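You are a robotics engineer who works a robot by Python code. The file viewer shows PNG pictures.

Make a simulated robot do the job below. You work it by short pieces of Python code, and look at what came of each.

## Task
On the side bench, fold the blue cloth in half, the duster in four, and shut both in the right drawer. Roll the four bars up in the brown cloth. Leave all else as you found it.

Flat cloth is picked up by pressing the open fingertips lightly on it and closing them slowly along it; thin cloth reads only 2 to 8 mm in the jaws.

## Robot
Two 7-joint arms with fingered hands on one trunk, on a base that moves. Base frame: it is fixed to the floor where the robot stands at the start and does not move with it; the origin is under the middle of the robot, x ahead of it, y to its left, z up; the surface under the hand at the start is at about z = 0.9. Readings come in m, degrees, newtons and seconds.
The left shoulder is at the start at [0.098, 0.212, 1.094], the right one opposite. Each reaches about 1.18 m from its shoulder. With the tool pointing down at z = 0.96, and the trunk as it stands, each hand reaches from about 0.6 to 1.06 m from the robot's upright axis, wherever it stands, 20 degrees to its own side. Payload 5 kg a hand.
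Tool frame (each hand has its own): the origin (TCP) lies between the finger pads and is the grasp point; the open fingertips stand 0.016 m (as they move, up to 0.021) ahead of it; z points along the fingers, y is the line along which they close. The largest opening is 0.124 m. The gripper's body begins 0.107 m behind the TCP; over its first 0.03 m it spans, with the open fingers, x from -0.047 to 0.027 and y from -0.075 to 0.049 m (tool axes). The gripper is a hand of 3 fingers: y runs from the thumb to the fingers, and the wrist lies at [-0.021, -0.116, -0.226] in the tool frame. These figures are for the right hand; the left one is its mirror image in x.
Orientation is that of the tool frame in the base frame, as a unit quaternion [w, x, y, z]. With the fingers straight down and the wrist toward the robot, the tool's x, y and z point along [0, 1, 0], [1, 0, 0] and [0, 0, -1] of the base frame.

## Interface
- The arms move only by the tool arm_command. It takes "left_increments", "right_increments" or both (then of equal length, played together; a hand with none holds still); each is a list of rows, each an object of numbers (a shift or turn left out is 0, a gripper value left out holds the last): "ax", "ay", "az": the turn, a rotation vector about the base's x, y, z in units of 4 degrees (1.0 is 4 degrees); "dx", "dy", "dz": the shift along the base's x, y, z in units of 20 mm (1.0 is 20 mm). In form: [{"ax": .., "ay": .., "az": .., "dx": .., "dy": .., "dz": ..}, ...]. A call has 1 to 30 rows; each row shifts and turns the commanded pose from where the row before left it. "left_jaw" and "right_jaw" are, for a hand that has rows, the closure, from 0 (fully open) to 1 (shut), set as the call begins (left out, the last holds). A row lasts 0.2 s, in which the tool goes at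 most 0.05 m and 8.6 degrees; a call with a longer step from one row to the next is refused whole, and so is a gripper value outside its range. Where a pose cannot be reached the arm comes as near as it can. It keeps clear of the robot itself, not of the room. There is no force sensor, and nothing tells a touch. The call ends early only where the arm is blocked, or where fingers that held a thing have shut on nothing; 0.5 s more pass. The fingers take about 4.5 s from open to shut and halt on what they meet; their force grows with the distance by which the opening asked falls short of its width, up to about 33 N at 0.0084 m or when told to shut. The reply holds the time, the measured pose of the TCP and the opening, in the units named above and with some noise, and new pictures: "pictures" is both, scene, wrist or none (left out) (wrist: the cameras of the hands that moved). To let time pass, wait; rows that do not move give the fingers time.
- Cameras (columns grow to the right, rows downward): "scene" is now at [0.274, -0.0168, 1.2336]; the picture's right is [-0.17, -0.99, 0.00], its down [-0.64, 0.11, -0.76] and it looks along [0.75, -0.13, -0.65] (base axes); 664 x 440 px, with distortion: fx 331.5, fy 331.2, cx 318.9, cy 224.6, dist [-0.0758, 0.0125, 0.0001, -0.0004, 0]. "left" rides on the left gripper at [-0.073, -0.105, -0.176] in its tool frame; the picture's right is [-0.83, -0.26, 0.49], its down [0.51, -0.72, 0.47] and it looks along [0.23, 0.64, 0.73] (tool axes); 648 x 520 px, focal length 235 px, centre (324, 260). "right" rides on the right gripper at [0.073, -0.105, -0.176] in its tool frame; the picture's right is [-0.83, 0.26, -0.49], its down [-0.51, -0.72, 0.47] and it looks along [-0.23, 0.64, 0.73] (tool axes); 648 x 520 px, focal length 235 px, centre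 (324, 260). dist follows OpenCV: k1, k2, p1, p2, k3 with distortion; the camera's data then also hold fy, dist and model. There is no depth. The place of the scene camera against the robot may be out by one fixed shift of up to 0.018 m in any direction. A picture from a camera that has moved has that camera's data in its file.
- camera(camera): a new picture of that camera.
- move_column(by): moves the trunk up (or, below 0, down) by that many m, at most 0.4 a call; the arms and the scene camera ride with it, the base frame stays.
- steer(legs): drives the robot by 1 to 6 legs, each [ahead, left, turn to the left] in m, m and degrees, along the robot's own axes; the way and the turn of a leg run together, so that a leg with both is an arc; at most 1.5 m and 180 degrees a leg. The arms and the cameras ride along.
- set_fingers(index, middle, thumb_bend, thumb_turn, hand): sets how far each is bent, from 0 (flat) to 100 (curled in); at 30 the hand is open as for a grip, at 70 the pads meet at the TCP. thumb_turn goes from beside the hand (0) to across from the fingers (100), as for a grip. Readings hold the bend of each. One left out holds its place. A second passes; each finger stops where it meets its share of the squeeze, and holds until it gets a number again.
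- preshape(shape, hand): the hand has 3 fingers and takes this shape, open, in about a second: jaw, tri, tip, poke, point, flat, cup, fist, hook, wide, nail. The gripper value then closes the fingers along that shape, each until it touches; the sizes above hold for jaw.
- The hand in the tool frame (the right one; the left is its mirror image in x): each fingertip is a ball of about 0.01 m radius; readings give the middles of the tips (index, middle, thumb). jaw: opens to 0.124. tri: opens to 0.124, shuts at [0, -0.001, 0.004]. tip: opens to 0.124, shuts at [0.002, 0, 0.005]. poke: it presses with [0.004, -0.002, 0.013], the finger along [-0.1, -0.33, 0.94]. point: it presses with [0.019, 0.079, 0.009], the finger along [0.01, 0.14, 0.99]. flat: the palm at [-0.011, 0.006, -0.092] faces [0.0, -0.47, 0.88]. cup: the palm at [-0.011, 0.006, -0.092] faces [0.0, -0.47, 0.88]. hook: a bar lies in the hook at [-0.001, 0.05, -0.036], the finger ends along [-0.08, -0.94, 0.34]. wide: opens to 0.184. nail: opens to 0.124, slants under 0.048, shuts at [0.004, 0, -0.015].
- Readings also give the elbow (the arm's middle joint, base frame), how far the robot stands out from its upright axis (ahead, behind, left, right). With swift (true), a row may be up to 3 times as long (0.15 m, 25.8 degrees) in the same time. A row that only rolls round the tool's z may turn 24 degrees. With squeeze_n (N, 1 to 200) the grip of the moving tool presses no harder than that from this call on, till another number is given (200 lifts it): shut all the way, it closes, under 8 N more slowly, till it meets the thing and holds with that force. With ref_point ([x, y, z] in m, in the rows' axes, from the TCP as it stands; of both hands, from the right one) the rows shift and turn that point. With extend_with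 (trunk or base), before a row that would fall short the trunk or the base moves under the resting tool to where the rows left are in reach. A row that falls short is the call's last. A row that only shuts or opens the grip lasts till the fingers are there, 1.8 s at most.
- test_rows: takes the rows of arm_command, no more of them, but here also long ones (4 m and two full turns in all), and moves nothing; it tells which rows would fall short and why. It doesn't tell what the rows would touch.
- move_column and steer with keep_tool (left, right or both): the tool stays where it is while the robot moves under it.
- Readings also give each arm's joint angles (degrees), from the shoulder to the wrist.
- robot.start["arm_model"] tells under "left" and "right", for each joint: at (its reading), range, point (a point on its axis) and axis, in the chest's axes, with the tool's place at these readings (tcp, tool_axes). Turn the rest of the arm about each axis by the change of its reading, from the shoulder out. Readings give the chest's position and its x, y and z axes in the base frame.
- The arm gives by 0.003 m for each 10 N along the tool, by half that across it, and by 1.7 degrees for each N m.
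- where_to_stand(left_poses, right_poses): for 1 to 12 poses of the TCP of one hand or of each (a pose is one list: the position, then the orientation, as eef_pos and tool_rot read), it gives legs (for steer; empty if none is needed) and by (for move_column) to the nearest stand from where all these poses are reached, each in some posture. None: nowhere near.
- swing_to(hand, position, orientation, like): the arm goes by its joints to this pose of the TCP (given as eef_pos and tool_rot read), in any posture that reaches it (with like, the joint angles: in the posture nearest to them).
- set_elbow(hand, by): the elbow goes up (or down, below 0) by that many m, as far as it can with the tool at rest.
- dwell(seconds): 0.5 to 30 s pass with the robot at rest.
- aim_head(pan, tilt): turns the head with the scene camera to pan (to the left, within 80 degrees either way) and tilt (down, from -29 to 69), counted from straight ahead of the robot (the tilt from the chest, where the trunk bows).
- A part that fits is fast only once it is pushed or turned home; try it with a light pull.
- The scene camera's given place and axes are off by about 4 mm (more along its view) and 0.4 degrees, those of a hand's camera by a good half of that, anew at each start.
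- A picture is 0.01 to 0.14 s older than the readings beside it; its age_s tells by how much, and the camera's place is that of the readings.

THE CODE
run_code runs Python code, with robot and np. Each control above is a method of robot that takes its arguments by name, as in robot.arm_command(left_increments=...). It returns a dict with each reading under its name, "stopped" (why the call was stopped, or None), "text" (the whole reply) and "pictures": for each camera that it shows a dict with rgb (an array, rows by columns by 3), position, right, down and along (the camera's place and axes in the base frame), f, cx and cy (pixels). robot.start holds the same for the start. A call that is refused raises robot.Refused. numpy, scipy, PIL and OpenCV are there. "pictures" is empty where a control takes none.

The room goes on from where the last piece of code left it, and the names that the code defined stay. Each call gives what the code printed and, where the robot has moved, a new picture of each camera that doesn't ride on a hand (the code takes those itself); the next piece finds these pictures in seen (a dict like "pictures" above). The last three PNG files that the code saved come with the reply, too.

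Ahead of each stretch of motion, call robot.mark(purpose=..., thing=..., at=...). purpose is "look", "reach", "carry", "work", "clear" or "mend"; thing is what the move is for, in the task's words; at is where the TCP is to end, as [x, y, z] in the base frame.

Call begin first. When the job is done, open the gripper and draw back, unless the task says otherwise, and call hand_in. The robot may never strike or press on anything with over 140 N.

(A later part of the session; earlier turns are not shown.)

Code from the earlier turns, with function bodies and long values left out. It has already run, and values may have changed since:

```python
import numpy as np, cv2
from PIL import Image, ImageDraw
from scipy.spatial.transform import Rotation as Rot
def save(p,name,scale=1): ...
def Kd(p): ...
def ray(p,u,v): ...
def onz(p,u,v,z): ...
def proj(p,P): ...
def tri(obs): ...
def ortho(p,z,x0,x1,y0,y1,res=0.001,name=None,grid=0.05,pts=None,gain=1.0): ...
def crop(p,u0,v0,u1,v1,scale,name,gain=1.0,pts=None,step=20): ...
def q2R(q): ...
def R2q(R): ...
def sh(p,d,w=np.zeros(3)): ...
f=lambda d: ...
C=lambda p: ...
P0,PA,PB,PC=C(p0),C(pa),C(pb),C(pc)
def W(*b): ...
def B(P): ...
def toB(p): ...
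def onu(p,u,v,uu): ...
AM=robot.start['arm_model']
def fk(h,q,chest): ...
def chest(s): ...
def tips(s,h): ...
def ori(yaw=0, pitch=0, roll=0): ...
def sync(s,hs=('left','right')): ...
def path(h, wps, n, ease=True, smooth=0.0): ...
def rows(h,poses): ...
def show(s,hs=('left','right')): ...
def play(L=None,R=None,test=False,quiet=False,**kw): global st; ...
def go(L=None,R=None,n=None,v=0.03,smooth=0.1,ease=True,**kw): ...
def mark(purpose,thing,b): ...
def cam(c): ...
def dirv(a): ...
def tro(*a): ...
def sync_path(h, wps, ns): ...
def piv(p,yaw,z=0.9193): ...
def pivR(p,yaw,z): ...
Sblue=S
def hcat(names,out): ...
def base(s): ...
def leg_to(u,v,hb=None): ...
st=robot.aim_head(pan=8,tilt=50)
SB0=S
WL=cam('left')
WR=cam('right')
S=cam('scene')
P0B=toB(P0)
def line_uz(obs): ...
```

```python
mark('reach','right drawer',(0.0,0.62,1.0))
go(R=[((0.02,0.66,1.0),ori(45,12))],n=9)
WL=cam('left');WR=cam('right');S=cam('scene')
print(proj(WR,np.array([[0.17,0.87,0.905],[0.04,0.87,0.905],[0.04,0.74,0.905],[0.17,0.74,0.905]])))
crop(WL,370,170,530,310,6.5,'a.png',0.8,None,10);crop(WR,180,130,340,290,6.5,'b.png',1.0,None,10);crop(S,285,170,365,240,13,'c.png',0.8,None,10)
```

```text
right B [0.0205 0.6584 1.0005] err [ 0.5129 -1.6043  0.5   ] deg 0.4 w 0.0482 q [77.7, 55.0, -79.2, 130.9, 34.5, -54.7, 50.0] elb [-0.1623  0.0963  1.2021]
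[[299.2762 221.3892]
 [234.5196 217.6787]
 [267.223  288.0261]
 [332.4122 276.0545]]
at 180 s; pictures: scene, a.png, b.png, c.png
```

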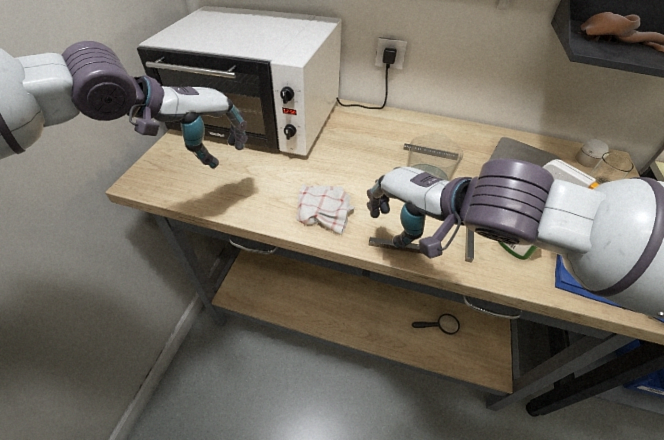

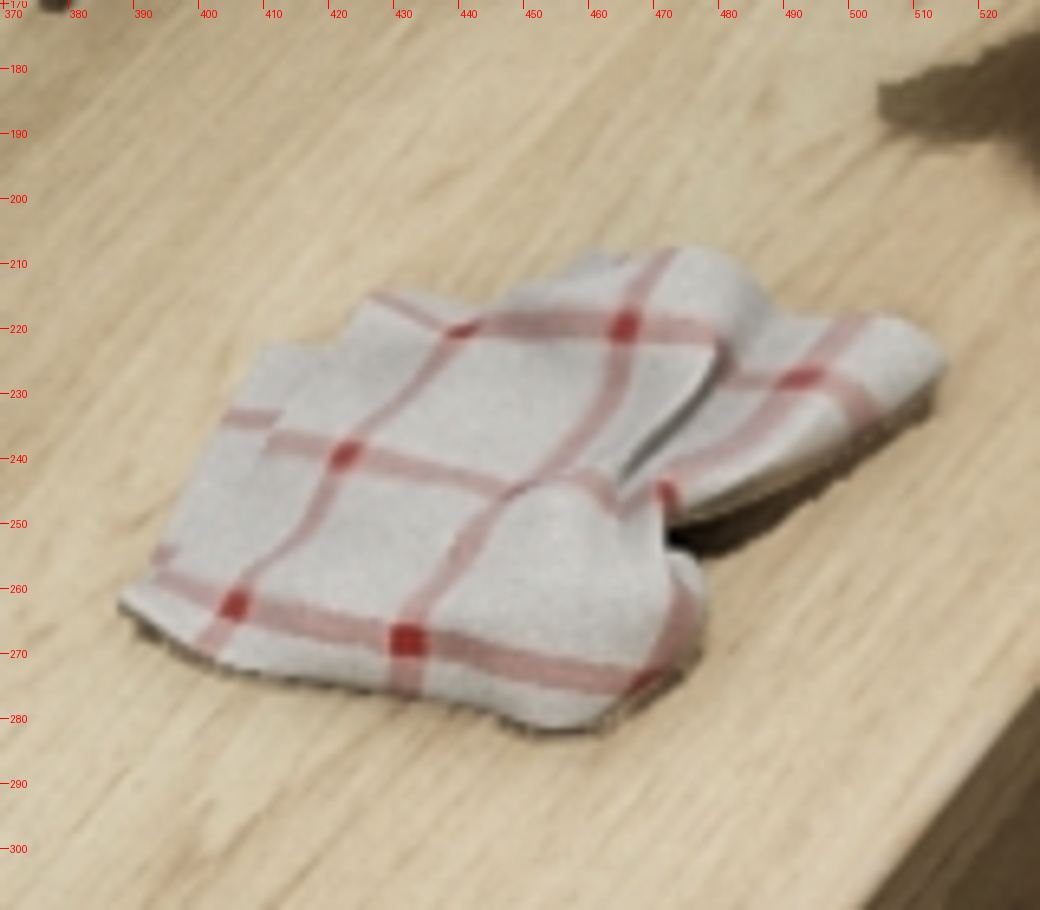

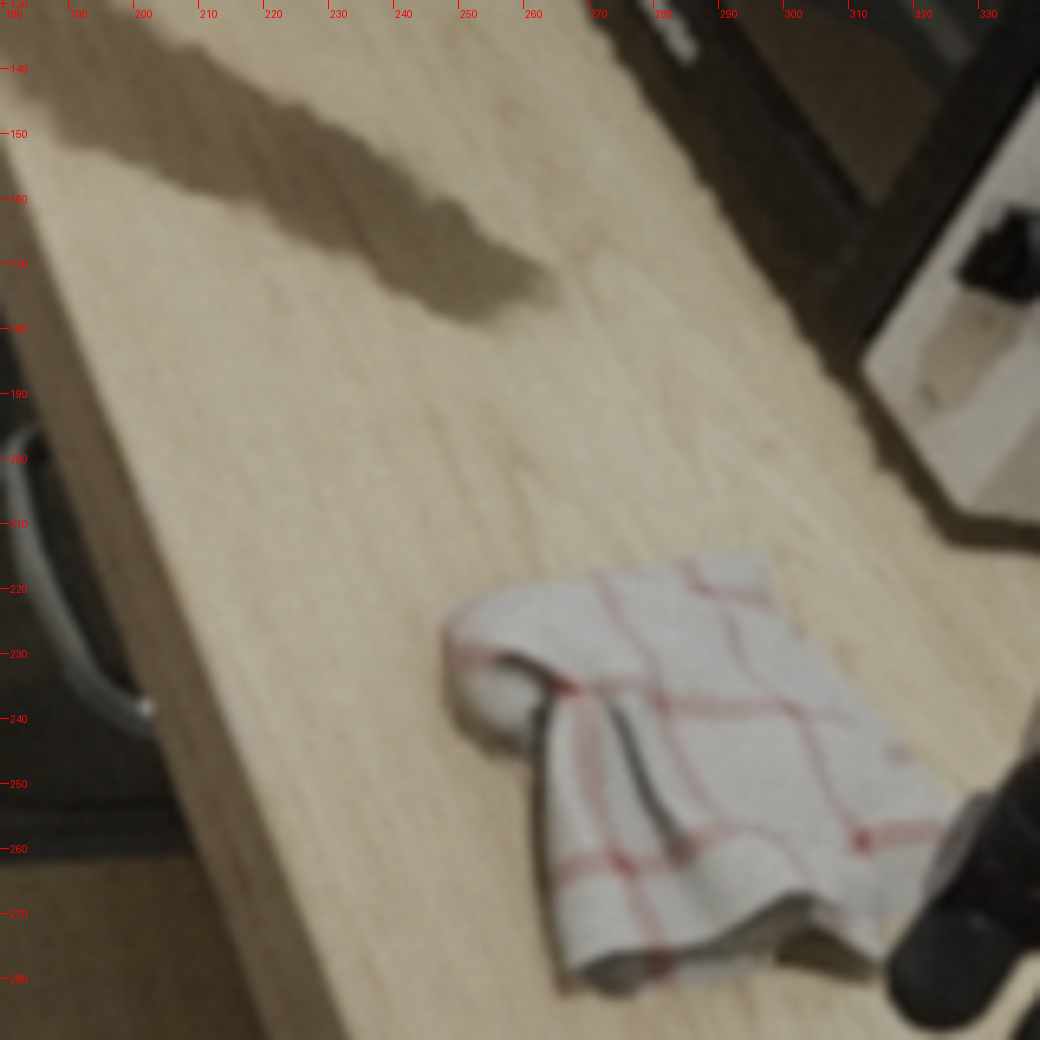

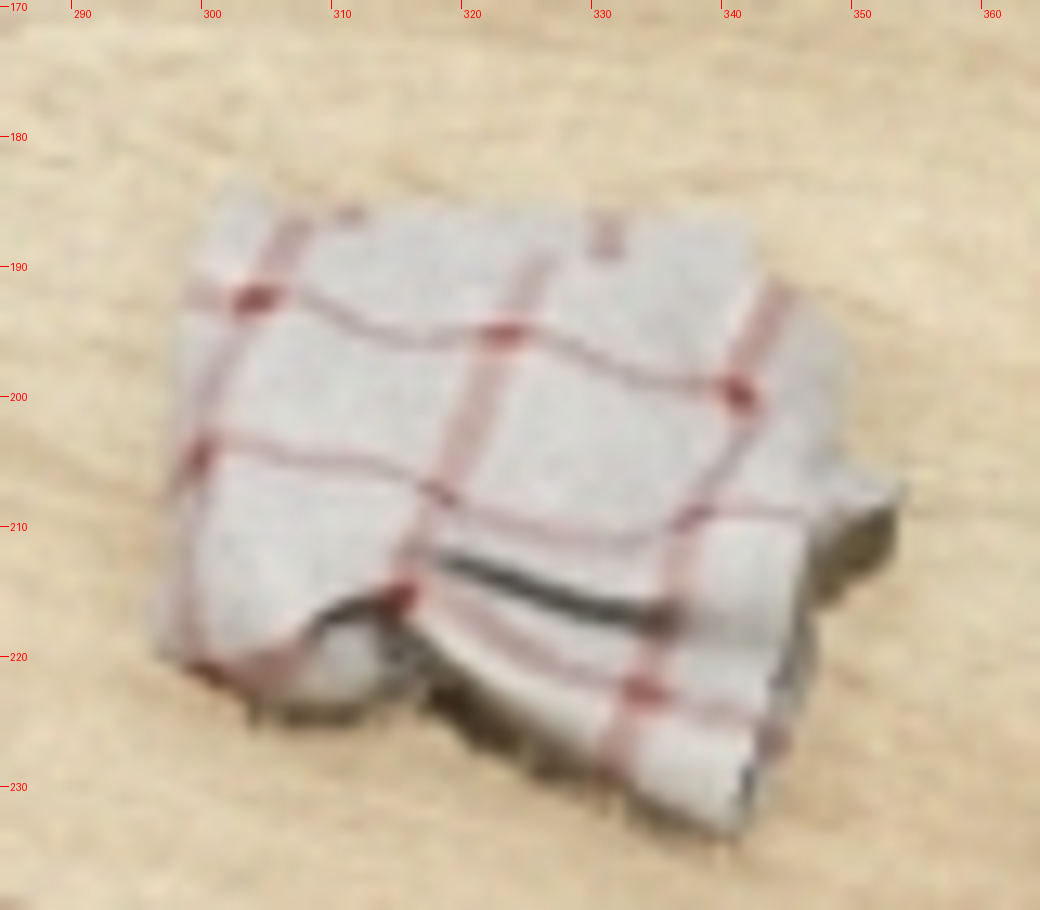

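```python
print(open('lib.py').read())
ps=cam('scene'); pl=cam('left'); pr=cam('right')
save(ps,'a.png',2); save(pl,'b.png',2); save(pr,'c.png',2)
show(st)
```

```text
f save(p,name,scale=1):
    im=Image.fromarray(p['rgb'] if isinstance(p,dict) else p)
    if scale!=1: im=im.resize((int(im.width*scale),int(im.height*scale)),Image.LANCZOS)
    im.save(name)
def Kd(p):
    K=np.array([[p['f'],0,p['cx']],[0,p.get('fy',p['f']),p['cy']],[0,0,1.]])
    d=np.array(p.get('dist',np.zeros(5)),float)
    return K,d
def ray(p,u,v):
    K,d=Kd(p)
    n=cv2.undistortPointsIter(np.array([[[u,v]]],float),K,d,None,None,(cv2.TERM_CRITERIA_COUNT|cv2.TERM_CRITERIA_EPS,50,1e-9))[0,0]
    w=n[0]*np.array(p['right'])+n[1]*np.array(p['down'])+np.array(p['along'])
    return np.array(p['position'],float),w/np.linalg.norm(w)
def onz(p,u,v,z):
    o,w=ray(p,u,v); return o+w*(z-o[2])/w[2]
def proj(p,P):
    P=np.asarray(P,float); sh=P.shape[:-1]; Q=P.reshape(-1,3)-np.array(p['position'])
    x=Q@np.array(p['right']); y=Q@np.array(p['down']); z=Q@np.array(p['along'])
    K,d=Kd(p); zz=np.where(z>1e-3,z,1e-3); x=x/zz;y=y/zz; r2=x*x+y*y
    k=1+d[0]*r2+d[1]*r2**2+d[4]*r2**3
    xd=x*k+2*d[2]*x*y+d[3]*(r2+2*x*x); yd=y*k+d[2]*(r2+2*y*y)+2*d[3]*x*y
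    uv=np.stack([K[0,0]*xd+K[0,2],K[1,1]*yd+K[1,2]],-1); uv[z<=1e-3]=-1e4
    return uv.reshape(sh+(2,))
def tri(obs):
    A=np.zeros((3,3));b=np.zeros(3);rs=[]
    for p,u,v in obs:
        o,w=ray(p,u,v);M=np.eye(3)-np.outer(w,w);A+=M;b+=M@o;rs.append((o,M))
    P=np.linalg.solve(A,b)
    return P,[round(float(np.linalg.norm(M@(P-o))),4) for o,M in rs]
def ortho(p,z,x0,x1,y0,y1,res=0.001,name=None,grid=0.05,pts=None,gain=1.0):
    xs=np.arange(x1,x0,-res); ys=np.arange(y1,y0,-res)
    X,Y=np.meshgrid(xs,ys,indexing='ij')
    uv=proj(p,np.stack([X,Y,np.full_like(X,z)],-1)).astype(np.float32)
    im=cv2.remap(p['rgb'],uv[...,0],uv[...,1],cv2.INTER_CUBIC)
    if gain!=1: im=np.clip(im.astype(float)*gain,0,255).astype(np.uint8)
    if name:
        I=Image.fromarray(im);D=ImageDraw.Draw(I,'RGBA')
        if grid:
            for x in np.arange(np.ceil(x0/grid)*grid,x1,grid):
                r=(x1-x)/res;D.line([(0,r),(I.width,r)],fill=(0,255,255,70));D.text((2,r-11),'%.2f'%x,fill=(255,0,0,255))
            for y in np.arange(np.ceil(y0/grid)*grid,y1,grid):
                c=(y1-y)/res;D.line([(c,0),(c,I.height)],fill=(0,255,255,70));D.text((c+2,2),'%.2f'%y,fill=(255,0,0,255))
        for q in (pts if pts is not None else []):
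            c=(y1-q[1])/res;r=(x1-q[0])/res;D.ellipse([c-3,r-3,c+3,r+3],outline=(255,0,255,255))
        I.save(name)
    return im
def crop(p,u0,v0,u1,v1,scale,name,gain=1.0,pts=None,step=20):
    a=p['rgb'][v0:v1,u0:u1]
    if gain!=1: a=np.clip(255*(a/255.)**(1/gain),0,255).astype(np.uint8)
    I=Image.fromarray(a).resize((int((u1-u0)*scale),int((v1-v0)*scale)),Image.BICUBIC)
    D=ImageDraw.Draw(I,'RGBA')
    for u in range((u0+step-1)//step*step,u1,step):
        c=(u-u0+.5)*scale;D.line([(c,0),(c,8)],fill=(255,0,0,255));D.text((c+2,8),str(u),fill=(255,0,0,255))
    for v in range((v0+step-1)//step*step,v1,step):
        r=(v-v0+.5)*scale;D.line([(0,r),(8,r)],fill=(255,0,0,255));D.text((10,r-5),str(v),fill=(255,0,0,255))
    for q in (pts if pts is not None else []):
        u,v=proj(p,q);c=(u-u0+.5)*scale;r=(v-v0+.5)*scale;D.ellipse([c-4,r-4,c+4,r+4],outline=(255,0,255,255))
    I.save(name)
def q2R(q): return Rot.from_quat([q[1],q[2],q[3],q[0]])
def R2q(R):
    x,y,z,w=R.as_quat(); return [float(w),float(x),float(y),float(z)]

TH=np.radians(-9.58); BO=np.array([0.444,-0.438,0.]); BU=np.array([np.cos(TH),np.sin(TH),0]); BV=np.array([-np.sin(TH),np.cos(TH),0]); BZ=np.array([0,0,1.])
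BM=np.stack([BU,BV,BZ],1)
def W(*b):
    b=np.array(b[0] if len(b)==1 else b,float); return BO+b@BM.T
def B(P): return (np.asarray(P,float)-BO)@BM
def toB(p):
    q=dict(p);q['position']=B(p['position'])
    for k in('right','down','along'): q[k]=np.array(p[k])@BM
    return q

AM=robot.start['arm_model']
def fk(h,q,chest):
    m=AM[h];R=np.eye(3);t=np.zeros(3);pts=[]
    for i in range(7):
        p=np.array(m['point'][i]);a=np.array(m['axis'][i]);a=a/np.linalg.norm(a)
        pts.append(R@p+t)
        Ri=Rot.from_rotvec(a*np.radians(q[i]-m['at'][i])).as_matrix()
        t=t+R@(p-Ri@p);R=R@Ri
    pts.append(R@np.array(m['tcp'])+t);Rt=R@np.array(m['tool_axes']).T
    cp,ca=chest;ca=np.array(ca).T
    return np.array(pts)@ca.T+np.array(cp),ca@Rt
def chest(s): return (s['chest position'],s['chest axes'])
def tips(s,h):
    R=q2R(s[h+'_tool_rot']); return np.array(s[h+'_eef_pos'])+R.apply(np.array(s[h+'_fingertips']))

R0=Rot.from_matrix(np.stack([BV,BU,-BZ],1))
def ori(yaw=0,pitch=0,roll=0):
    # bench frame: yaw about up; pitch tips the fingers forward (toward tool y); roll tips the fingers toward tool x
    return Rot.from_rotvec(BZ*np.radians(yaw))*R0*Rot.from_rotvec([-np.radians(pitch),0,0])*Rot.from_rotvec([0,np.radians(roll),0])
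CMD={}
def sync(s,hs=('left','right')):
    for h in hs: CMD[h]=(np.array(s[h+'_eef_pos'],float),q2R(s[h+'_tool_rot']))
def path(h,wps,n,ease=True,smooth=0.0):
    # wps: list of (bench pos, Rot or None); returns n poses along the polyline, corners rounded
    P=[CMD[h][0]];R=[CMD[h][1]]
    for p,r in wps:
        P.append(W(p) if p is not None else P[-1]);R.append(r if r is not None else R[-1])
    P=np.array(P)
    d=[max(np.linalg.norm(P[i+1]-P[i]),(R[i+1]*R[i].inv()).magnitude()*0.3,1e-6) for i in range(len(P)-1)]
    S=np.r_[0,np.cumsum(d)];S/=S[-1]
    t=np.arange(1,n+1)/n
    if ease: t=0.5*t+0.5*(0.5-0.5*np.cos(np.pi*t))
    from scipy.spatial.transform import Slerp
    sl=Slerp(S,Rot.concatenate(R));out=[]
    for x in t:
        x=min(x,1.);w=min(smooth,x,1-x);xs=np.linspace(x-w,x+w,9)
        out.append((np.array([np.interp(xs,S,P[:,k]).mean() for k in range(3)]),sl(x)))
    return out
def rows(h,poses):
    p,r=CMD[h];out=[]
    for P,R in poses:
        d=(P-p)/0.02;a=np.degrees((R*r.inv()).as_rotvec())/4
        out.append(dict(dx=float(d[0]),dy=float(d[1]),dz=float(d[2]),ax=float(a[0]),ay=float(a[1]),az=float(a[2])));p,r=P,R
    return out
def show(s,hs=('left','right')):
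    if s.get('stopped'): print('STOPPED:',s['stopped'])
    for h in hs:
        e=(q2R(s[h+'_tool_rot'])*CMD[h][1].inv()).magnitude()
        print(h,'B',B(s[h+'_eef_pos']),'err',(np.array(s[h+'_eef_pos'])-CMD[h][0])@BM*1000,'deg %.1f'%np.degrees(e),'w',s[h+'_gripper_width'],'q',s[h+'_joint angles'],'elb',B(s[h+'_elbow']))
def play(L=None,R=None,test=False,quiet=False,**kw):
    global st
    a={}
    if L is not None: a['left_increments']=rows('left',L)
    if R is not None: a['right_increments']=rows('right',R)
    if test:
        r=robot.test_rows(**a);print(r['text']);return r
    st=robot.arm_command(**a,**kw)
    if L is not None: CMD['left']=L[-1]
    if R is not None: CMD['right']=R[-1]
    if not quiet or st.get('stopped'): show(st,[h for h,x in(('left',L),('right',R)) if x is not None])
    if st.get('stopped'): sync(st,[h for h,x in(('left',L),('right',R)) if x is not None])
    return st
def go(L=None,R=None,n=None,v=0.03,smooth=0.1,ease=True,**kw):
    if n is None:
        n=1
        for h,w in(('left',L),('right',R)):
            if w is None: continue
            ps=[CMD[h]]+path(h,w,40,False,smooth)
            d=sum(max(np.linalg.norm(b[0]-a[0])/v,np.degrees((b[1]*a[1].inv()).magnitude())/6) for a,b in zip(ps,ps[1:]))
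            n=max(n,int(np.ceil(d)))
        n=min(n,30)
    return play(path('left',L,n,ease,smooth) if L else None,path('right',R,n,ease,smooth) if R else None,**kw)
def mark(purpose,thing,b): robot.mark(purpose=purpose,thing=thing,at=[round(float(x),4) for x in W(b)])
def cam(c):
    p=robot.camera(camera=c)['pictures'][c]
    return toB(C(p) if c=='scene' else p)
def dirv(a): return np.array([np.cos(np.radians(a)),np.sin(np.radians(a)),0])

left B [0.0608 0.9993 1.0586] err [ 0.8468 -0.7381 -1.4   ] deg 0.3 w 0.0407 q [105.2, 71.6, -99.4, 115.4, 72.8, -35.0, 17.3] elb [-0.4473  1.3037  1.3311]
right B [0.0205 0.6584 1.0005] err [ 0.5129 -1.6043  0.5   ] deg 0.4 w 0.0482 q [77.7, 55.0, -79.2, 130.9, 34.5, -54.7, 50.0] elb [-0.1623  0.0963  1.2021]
at 180 s; pictures: a.png, b.png, c.png
```

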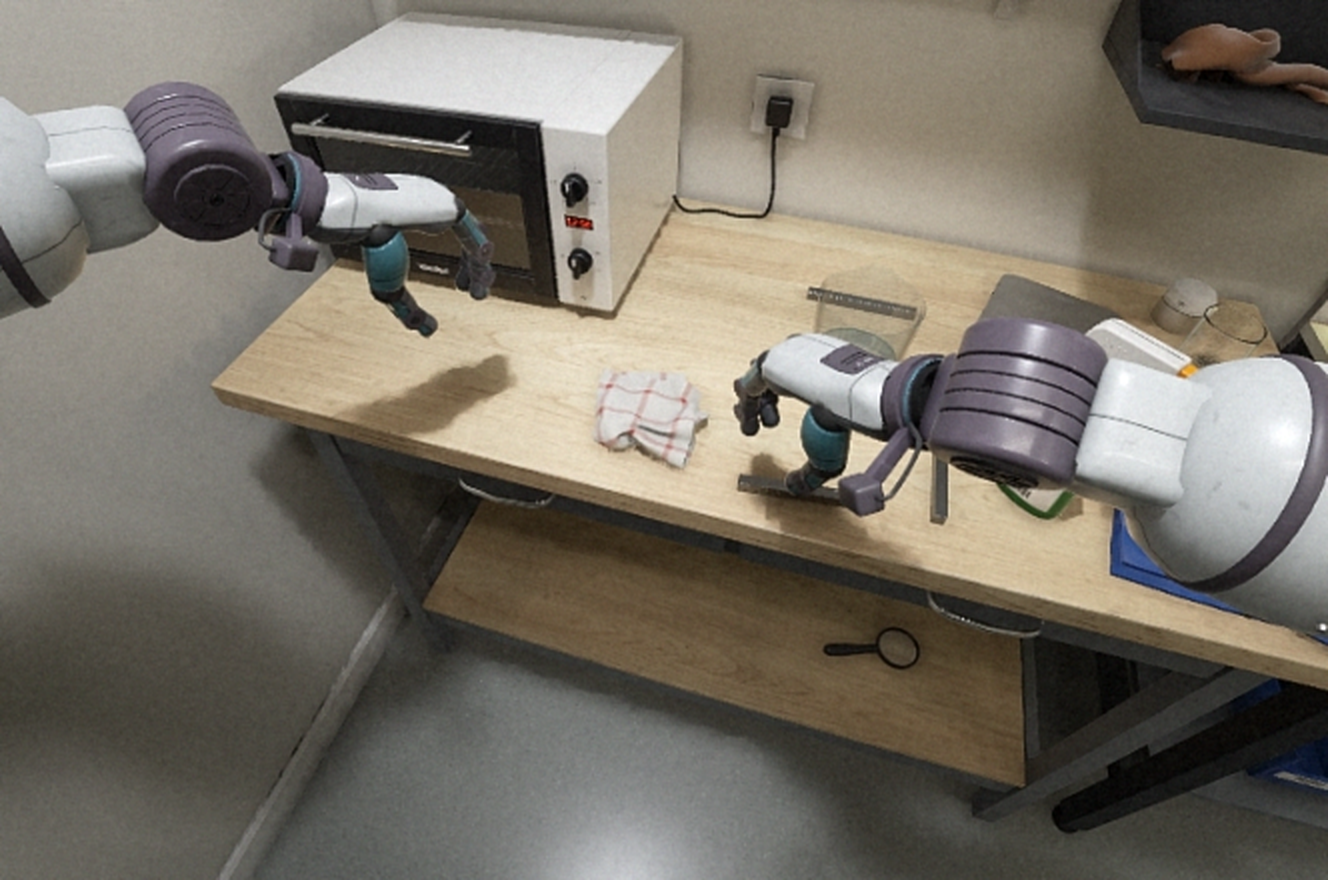

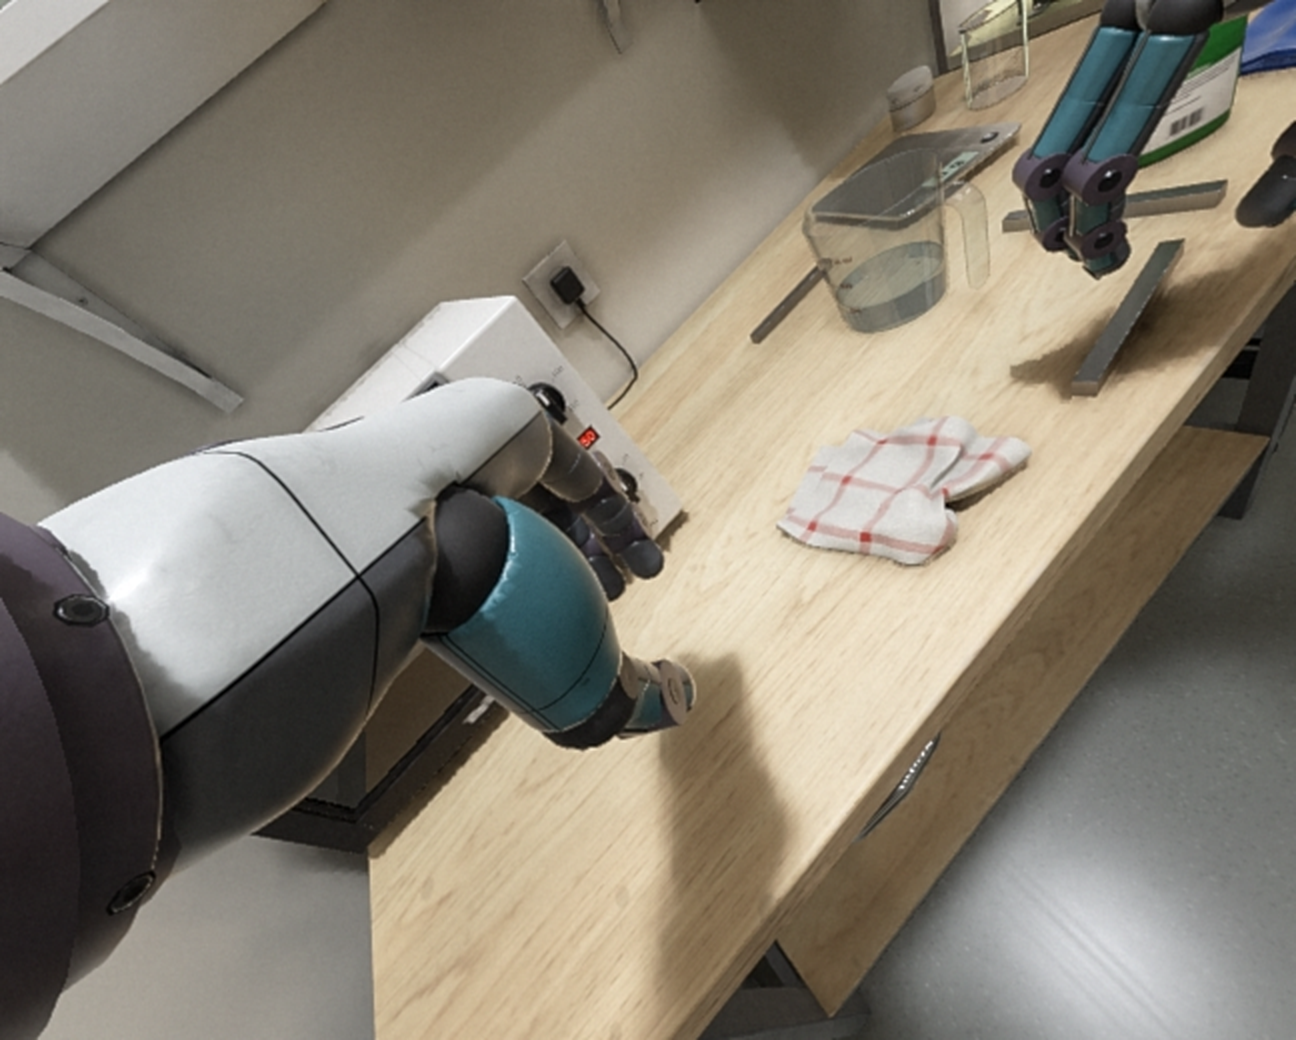

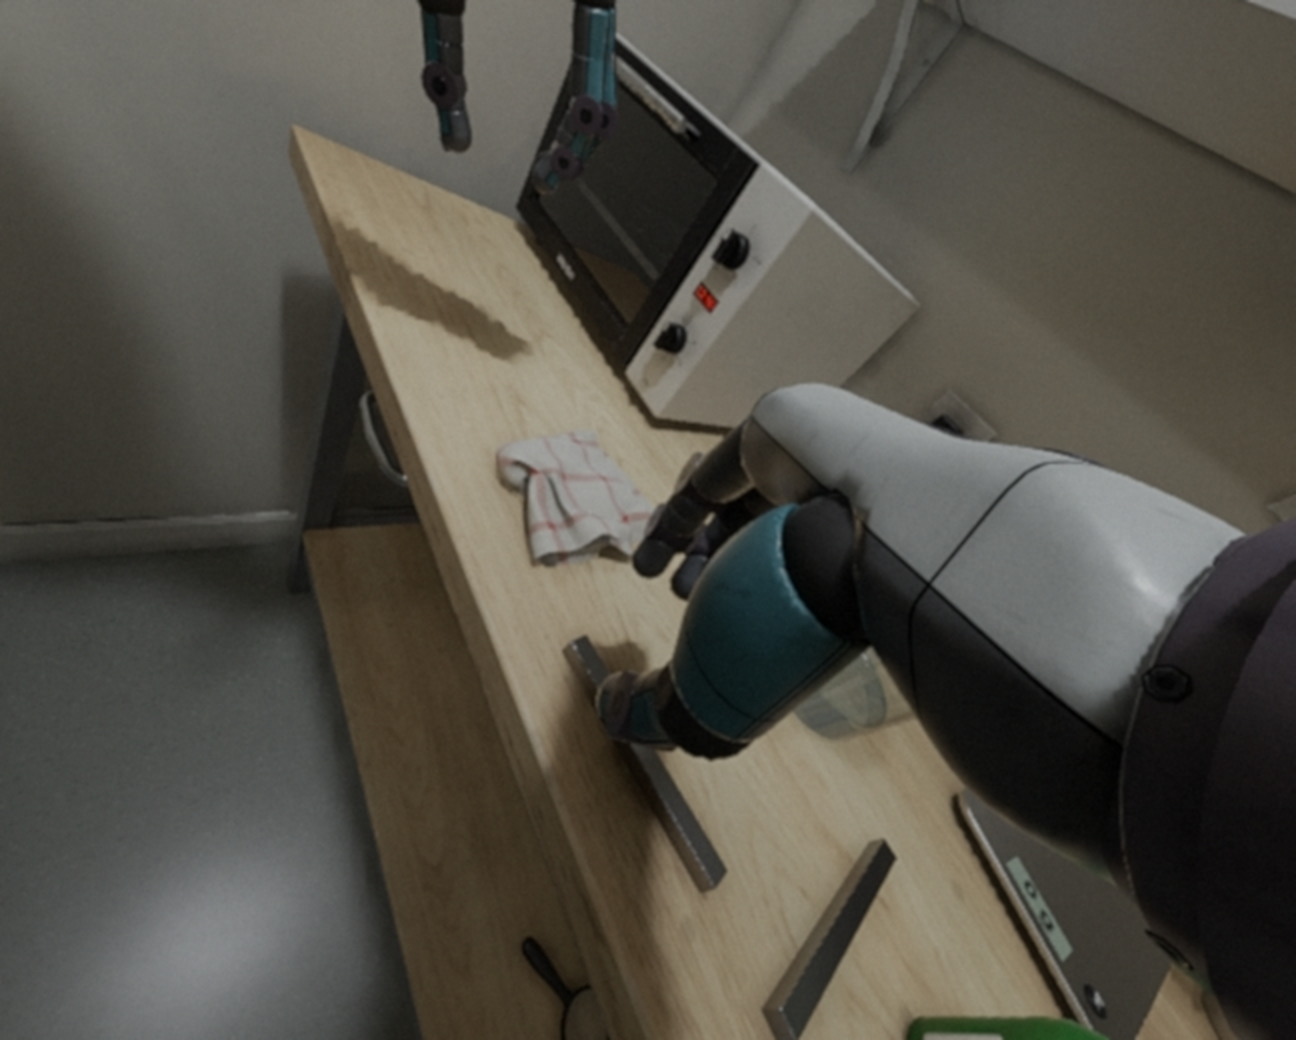

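```python
crop(ps,280,170,380,245,11,'a.png',1.0,step=10)
crop(pl,370,190,530,300,7,'b.png',0.9,step=10)
crop(pr,230,195,350,300,9,'c.png',1.6,step=10)
for p in (ps,pl,pr): print(p['position'])
```

```text
[-0.3916  0.6601  1.4668]
[-0.0922  0.9901  1.2138]
[-0.1295  0.6131  1.1507]
at 180 s; pictures: a.png, b.png, c.png
```

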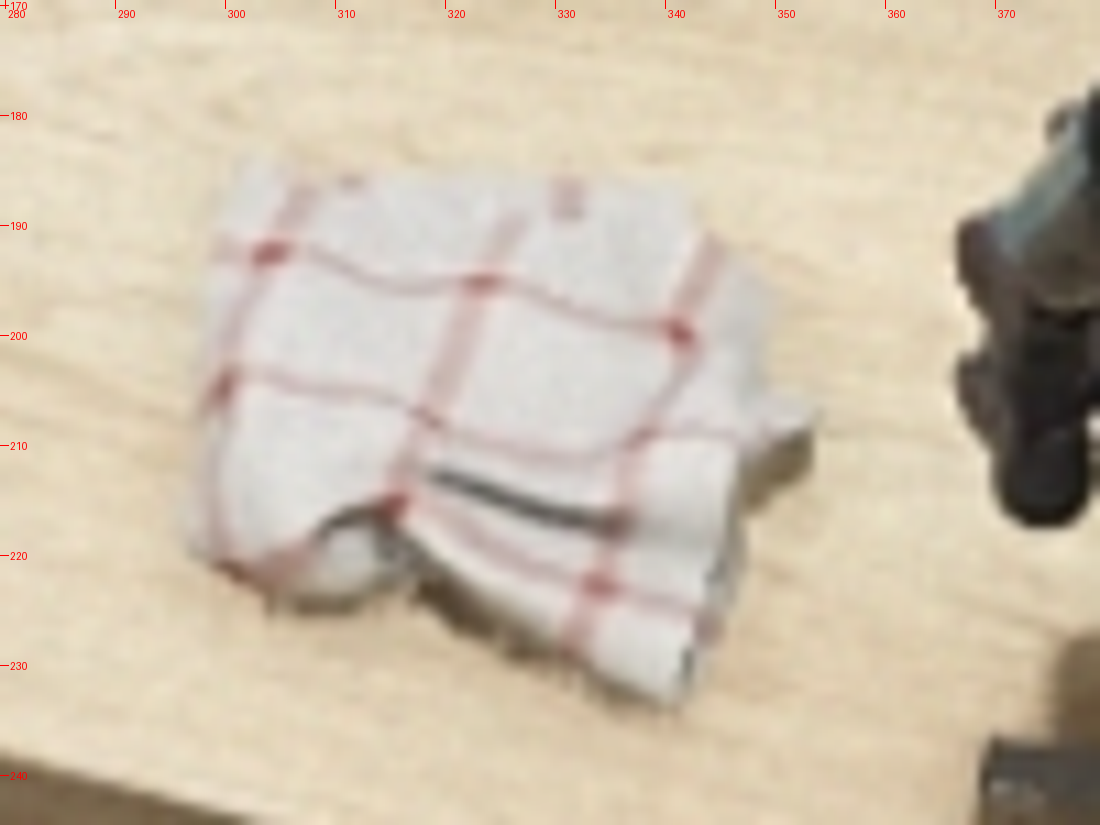

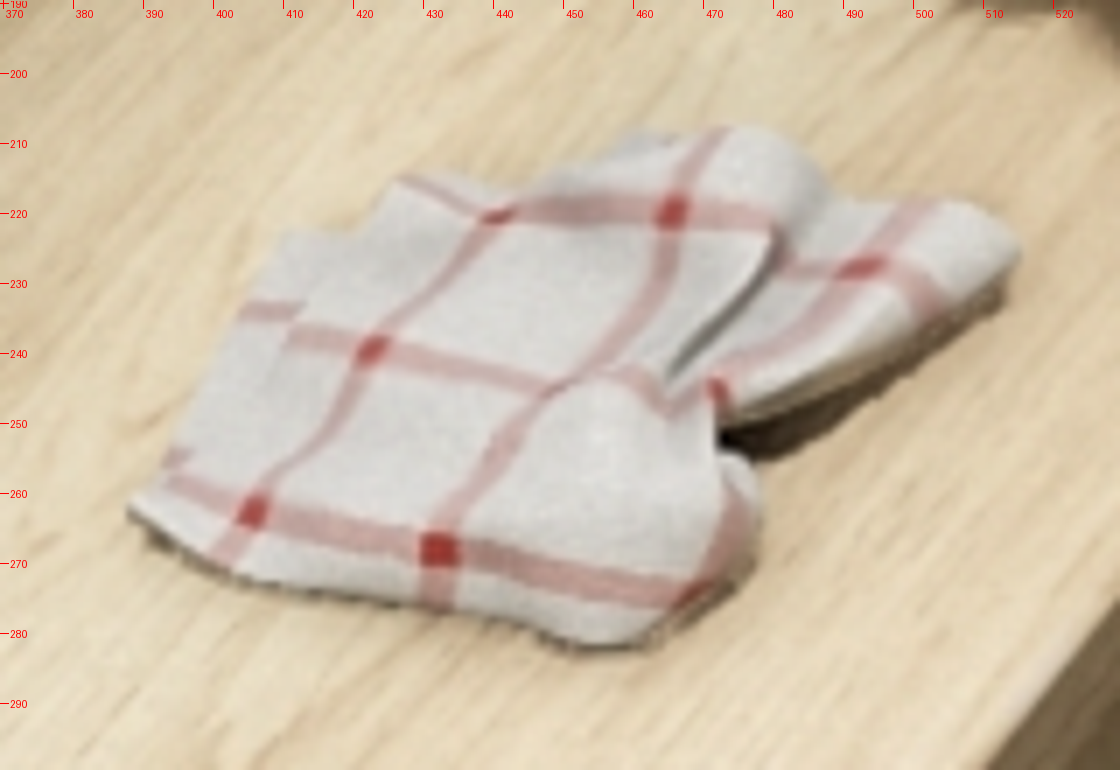

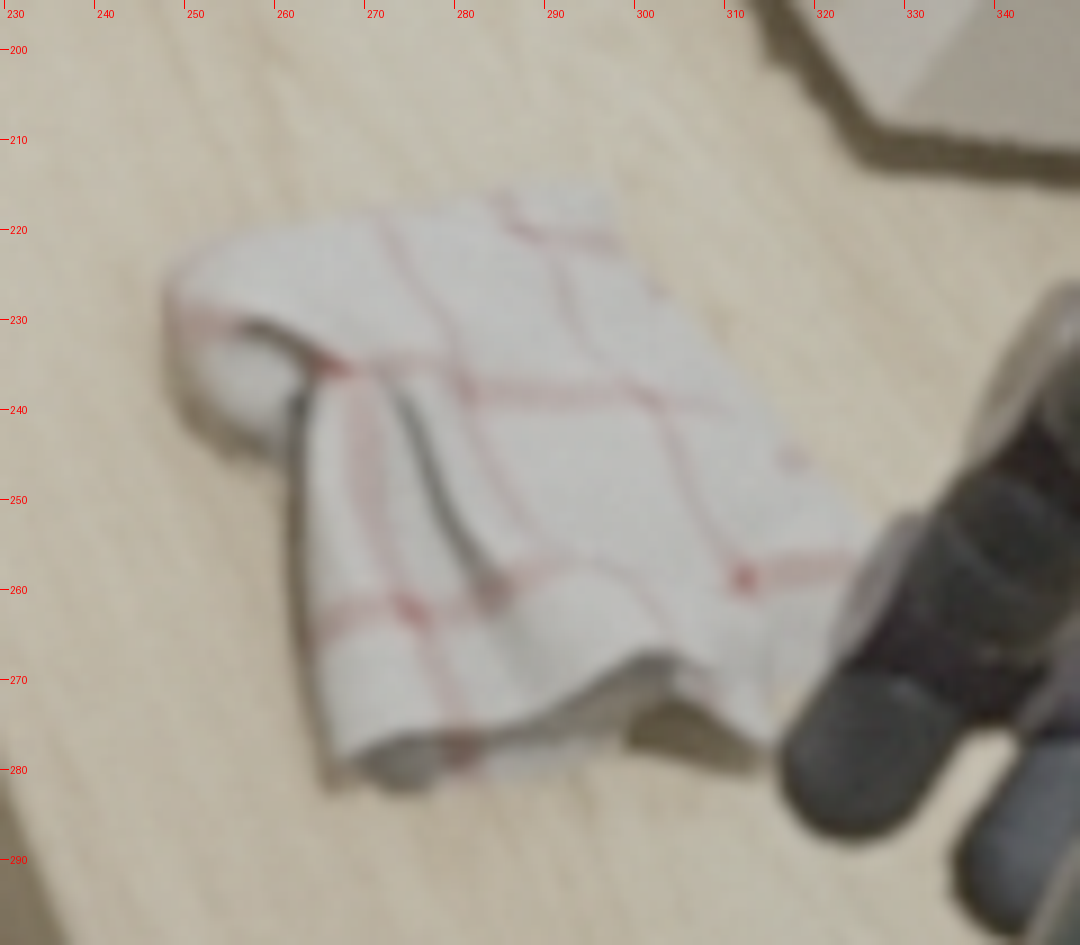

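```python
import json
for h in ('left','right'):
    print(h,{k:np.round(np.array(v),3).tolist() for k,v in AM[h].items() if k in('at','range','point','axis','tcp','tool_axes')})
print(st['text'][:2500])
print(base(st))
```

```text
left {'at': [107.97, 59.95, -52.21, 132.46, 64.18, -97.11, 62.06], 'range': [[-66.0, 170.0], [-23.0, 147.0], [-147.0, 147.0], [2.0, 144.0], [-164.0, 164.0], [-115.0, 115.0], [-172.0, 172.0]], 'point': [[0.02, 0.128, 0.0], [0.02, 0.212, 0.0], [0.088, 0.336, 0.022], [0.264, 0.612, 0.102], [0.291, 0.501, 0.194], [0.297, 0.238, 0.338], [0.349, 0.238, 0.322]], 'axis': [[0.0, -1.0, 0.0], [-0.308, 0.0, 0.951], [-0.476, -0.866, -0.154], [0.748, -0.307, -0.588], [-0.019, 0.876, -0.482], [-0.271, -0.468, -0.841], [-0.953, 0.005, 0.304]], 'tcp': [0.521, 0.215, 0.221], 'tool_axes': [[0.005, 1.0, -0.001], [0.816, -0.004, 0.578], [0.578, -0.004, -0.816]]}
right {'at': [46.0, 118.74, -13.56, 137.2, 76.19, -42.52, 57.06], 'range': [[-66.0, 170.0], [-23.0, 147.0], [-147.0, 147.0], [2.0, 144.0], [-164.0, 164.0], [-115.0, 115.0], [-172.0, 172.0]], 'point': [[0.02, -0.128, 0.0], [0.02, -0.212, 0.0], [-0.03, -0.338, 0.048], [-0.116, -0.635, 0.18], [0.012, -0.58, 0.221], [0.256, -0.409, 0.261], [0.309, -0.409, 0.245]], 'axis': [[0.0, -1.0, 0.0], [-0.695, 0.0, -0.719], [-0.346, -0.877, 0.334], [-0.45, 0.467, 0.761], [0.813, 0.567, 0.133], [0.251, -0.547, 0.798], [0.954, 0.002, -0.299]], 'tcp': [0.482, -0.387, 0.146], 'tool_axes': [[-0.0, 1.0, 0.004], [0.813, -0.002, 0.582], [0.582, 0.004, -0.813]]}
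time_s: 180.4
left_eef_pos: [0.6703, 0.5372, 1.0586]
left_tool_rot: [0.079, 0.881, 0.464, 0.041]
left_gripper_width: 0.0407
left_shape: jaw
left_bend: [56.0, 56.0, 57.0, 100.0]
left_fingertips: [[-0.0083, 0.0314, 0.0046], [0.0162, 0.0308, 0.0054], [0.0006, -0.0317, 0.0036]]
left_joint angles: [105.2, 71.6, -99.4, 115.4, 72.8, -35.0, 17.3]
left_elbow: [0.2199, 0.922, 1.3311]
right_eef_pos: [0.5738, 0.2078, 1.0005]
right_tool_rot: [0.05, 0.458, 0.883, 0.092]
right_gripper_width: 0.0482
right_shape: jaw
right_bend: [55.0, 55.0, 54.0, 100.0]
right_fingertips: [[0.0077, 0.0325, 0.0053], [-0.015, 0.033, 0.005], [-0.0003, -0.0356, 0.005]]
right_joint angles: [77.7, 55.0, -79.2, 130.9, 34.5, -54.7, 50.0]
right_elbow: [0.3, -0.316, 1.2021]
right joints allow a turn about the tool's z of: [110.0, -230.0]
trunk travel left (down, up): [-0.522, 0.041]
robot x, y, heading: [0.0, 0.2665, -0.4]
stands out: [0.75, 0.26, 0.74, 0.67]
chest position: [0.0126, 0.2686, 1.3443]
chest axes: [[0.9627, -0.0044, -0.2705], [0.0046, 1.0, 0.0002], [0.2705, -0.0015, 0.9627]]
head pan, tilt: [7.9, 50.1]
(np.float64(-0.5550541623094227), np.float64(0.6207826728437135), 9.18)
at 180 s; pictures: none, as the robot has not moved
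```

```python
from scipy.optimize import least_squares
def chest_at(u,v,hb,dz=0.0,s=None):
    s=s or st
    bu,bv,bh=base(s); cp=np.array(s['chest position']); ca=np.array(s['chest axes'])
    Rz=Rot.from_rotvec([0,0,np.radians(hb-bh)])
    return W(u,v,0)+Rz.apply(cp-W(bu,bv,0))+[0,0,dz], Rz.apply(ca)
def ik(h,P,R,ch,q0,w=0.0003):
    rg=np.array(AM[h]['range']); q0=np.clip(np.array(q0,float),rg[:,0]+1.01,rg[:,1]-1.01)
    def f(q):
        pts,Rt=fk(h,q,ch)
        return np.r_[pts[-1]-W(P),0.3*(Rot.from_matrix(Rt)*R.inv()).as_rotvec(),w*np.radians(q-q0)*10]
    r=least_squares(f,q0,bounds=(rg[:,0]+1,rg[:,1]-1))
    pts,_=fk(h,r.x,ch)
    return r.x,np.linalg.norm(r.fun[:6]),B(pts)
for su,dz in((-0.78,0),(-0.85,0),(-0.78,-0.2),(-0.85,-0.2)):
    ch=chest_at(su,0.50,0,dz); q=st['right_joint angles']; print(su,dz)
    for P,R in [((-0.2,0.42,0.95),ori(20,30)),((-0.12,0.39,0.83),ori(0,60)),((-0.05,0.385,0.785),ori(0,78)),((0.03,0.385,0.78),ori(0,78)),((-0.15,0.385,0.78),ori(0,78)),((-0.32,0.385,0.78),ori(0,78))]:
        q,e,pts=ik('right',P,R,ch,q); print('  ',P,q.round(0),'e %.4f'%e,'elb',pts[3].round(2),'wr',pts[5].round(2))
poses=[list(W(P))+R2q(R) for P,R in [((0.03,0.385,0.78),ori(0,78)),((-0.33,0.385,0.78),ori(0,78)),((-0.12,0.3,0.73),ori(0,0)),((0.14,0.12,0.915),ori(0,0)),((0.06,0.77,0.915),ori(20,0))]]
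r=robot.where_to_stand(right_poses=[[float(x) for x in p] for p in poses]);print(r['text'] if isinstance(r,dict) and 'text' in r else r)
```

```text
-0.78 0
   (-0.2, 0.42, 0.95) [ 56.  56. -74. 133. -10. -56.  75.] e 0.0001 elb [-0.55 -0.09  1.12] wr [-0.39  0.33  1.09]
   (-0.12, 0.39, 0.83) [ 47.  42. -83. 104. -66. -72. 113.] e 0.0001 elb [-0.54 -0.    1.02] wr [-0.37  0.37  0.84]
   (-0.05, 0.385, 0.785) [ 50.  31. -87.  76. -84. -81. 134.] e 0.0000 elb [-0.5   0.08  0.99] wr [-0.29  0.36  0.72]
   (0.03, 0.385, 0.78) [ 54.  25. -86.  62. -83. -76. 141.] e 0.0000 elb [-0.46  0.12  0.99] wr [-0.21  0.36  0.71]
   (-0.15, 0.385, 0.78) [ 45.  35. -89.  86. -87. -87. 129.] e 0.0000 elb [-0.55  0.04  0.98] wr [-0.39  0.36  0.71]
   (-0.32, 0.385, 0.78) [ 35.  40. -94.  98. -96. -97. 121.] e 0.0000 elb [-0.62  0.01  0.97] wr [-0.56  0.36  0.71]
-0.85 0
   (-0.2, 0.42, 0.95) [ 59.  53. -71. 124.  -4. -51.  72.] e 0.0001 elb [-0.59 -0.07  1.12] wr [-0.39  0.33  1.09]
   (-0.12, 0.39, 0.83) [ 51.  39. -80.  96. -64. -67. 115.] e 0.0001 elb [-0.59  0.02  1.02] wr [-0.37  0.37  0.84]
   (-0.05, 0.385, 0.785) [ 54.  26. -87.  65. -83. -77. 140.] e 0.0001 elb [-0.54  0.11  0.99] wr [-0.29  0.36  0.72]
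   (0.03, 0.385, 0.78) [ 58.  18. -87.  47. -83. -72. 149.] e 0.0000 elb [-0.5   0.18  1.  ] wr [-0.21  0.36  0.71]
   (-0.15, 0.385, 0.78) [ 49.  32. -88.  78. -84. -83. 133.] e 0.0000 elb [-0.59  0.07  0.98] wr [-0.39  0.36  0.71]
   (-0.32, 0.385, 0.78) [ 39.  39. -92.  94. -91. -93. 124.] e 0.0000 elb [-0.66  0.02  0.98] wr [-0.56  0.36  0.71]
-0.78 -0.2
   (-0.2, 0.42, 0.95) [ 78.  58. -69. 143.  19. -68.  69.] e 0.0014 elb [-0.49 -0.1   1.02] wr [-0.39  0.33  1.09]
   (-0.12, 0.39, 0.83) [ 59.  49. -81. 126. -48. -76.  96.] e 0.0001 elb [-0.51 -0.05  0.9 ] wr [-0.37  0.37  0.84]
   (-0.05, 0.385, 0.785) [ 60.  43. -86. 104. -72. -77. 116.] e 0.0000 elb [-0.48 -0.01  0.87] wr [-0.29  0.36  0.72]
   (0.03, 0.385, 0.78) [ 63.  38. -85.  93. -70. -72. 121.] e 0.0000 elb [-0.45  0.02  0.87] wr [-0.21  0.36  0.71]
   (-0.15, 0.385, 0.78) [ 54.  47. -89. 115. -77. -84. 111.] e 0.0000 elb [-0.53 -0.03  0.86] wr [-0.39  0.36  0.71]
   (-0.32, 0.385, 0.78) [ 44.  51. -95. 128. -90. -94. 103.] e 0.0000 elb [-0.59 -0.06  0.85] wr [-0.56  0.36  0.71]
-0.85 -0.2
   (-0.2, 0.42, 0.95) [ 80.  56. -69. 134.  22. -63.  65.] e 0.0000 elb [-0.54 -0.08  1.02] wr [-0.39  0.33  1.09]
   (-0.12, 0.39, 0.83) [ 62.  46. -78. 117. -45. -70.  97.] e 0.0001 elb [-0.56 -0.03  0.9 ] wr [-0.37  0.37  0.84]
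   (-0.05, 0.385, 0.785) [ 62.  39. -83.  95. -71. -72. 120.] e 0.0000 elb [-0.53  0.02  0.87] wr [-0.29  0.36  0.72]
   (0.03, 0.385, 0.78) [ 66.  33. -83.  82. -71. -67. 126.] e 0.0000 elb [-0.49  0.06  0.87] wr [-0.21  0.36  0.71]
   (-0.15, 0.385, 0.78) [ 57.  44. -86. 107. -74. -79. 114.] e 0.0000 elb [-0.57 -0.01  0.86] wr [-0.39  0.36  0.71]
   (-0.32, 0.385, 0.78) [ 47.  50. -91. 123. -84. -89. 106.] e 0.0000 elb [-0.64 -0.05  0.85] wr [-0.56  0.36  0.71]
legs: []
by: 0.0
at 180 s; pictures: scene
```

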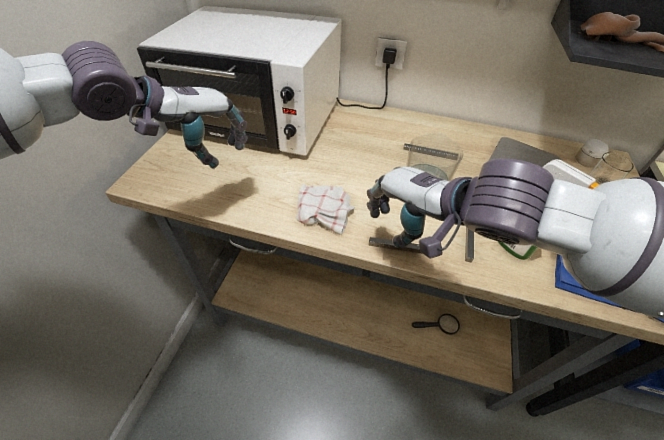

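```python
ims=[]
for nm in ('PA','PB','PC','PD'):
    p=globals()[nm]; print(nm,np.round(p['position'],2),np.round(p['along'],2)); ims.append(p['rgb'][:440,:648])
Image.fromarray(np.vstack([np.hstack(ims[:2]),np.hstack(ims[2:])])).save('a.png')
print(robot.start['pictures'].keys())
for k,p in robot.start['pictures'].items(): print(k,np.round(p['along'],2))
```

```text
PA [ 0.22 -0.1   1.24] [ 0.31 -0.85 -0.43]
PB [0.22 0.1  1.24] [ 0.31  0.85 -0.43]
PC [ 0.29 -0.    1.28] [ 1.    0.   -0.09]
PD [ 0.2  -0.    1.55] [ 1.    0.   -0.09]
dict_keys(['scene', 'right', 'left'])
scene [ 0.75 -0.13 -0.65]
right [ 0.64 -0.23 -0.74]
left [ 0.63  0.23 -0.74]
at 180 s; pictures: a.png
```

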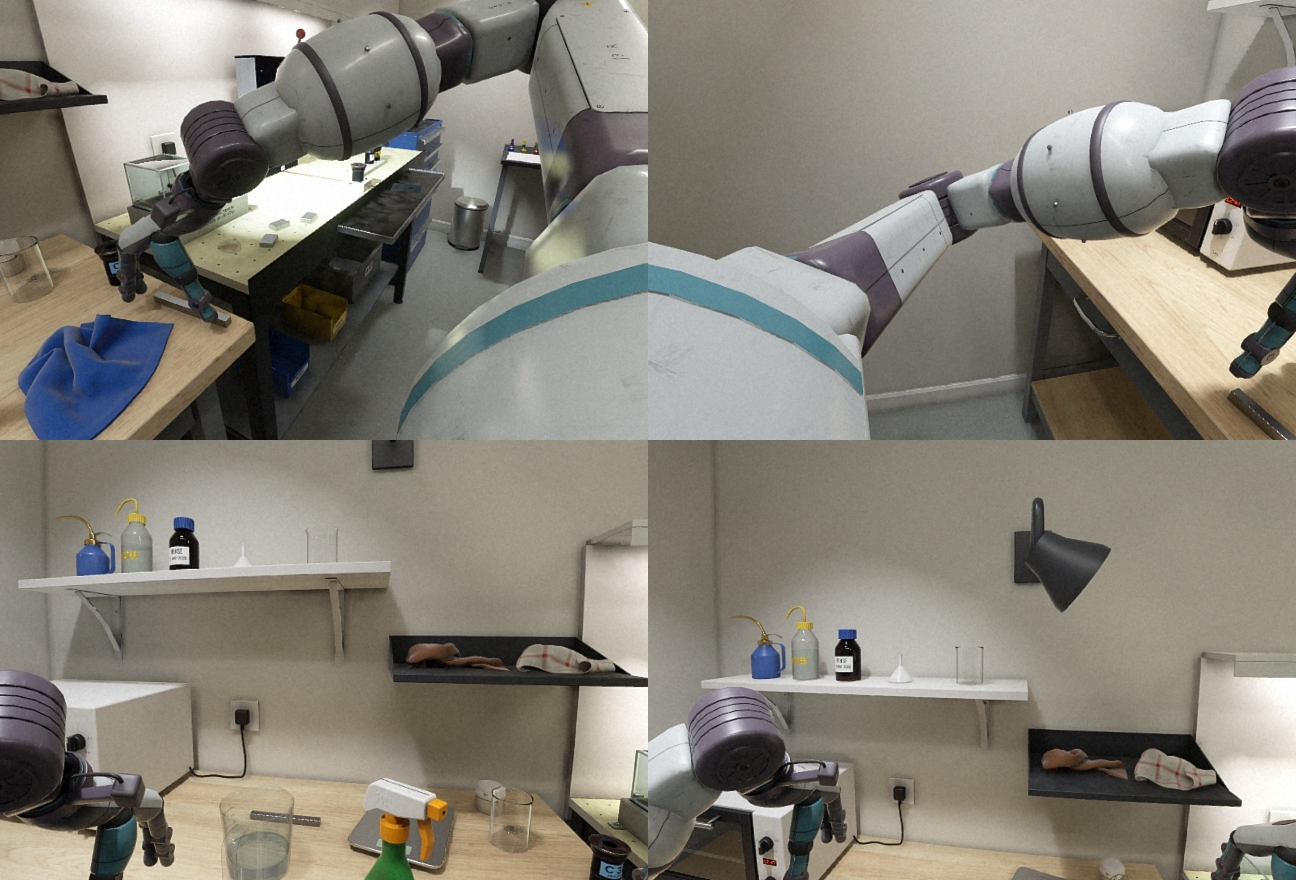

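```python
mark('reach','right drawer',(0.03,0.385,0.782))
lg=leg_to(-0.80,0.48,0);print(lg)
st=robot.steer(legs=[lg] if not isinstance(lg[0],(list,tuple)) else lg); sync(st); show(st); print(base(st))
ps=cam('scene'); pr=cam('right'); pl=cam('left')
save(ps,'a.png',2); save(pr,'b.png',2)
```

```text
[-0.26426856413147276, -0.09990170362335346, -9.18]
left B [-0.1502  0.7755  1.0584] err [0. 0. 0.] deg 0.0 w 0.0407 q [105.2, 71.6, -99.4, 115.5, 72.8, -35.0, 17.3] elb [-0.6048  1.1558  1.331 ]
right B [-0.2433  0.4453  1.    ] err [0. 0. 0.] deg 0.0 w 0.0482 q [77.7, 55.0, -79.2, 130.9, 34.5, -54.8, 50.1] elb [-0.5114 -0.0823  1.2019]
(np.float64(-0.8223658215313581), np.float64(0.49990977743694365), 0.4800000000000004)
at 183 s; pictures: scene, a.png, b.png
```

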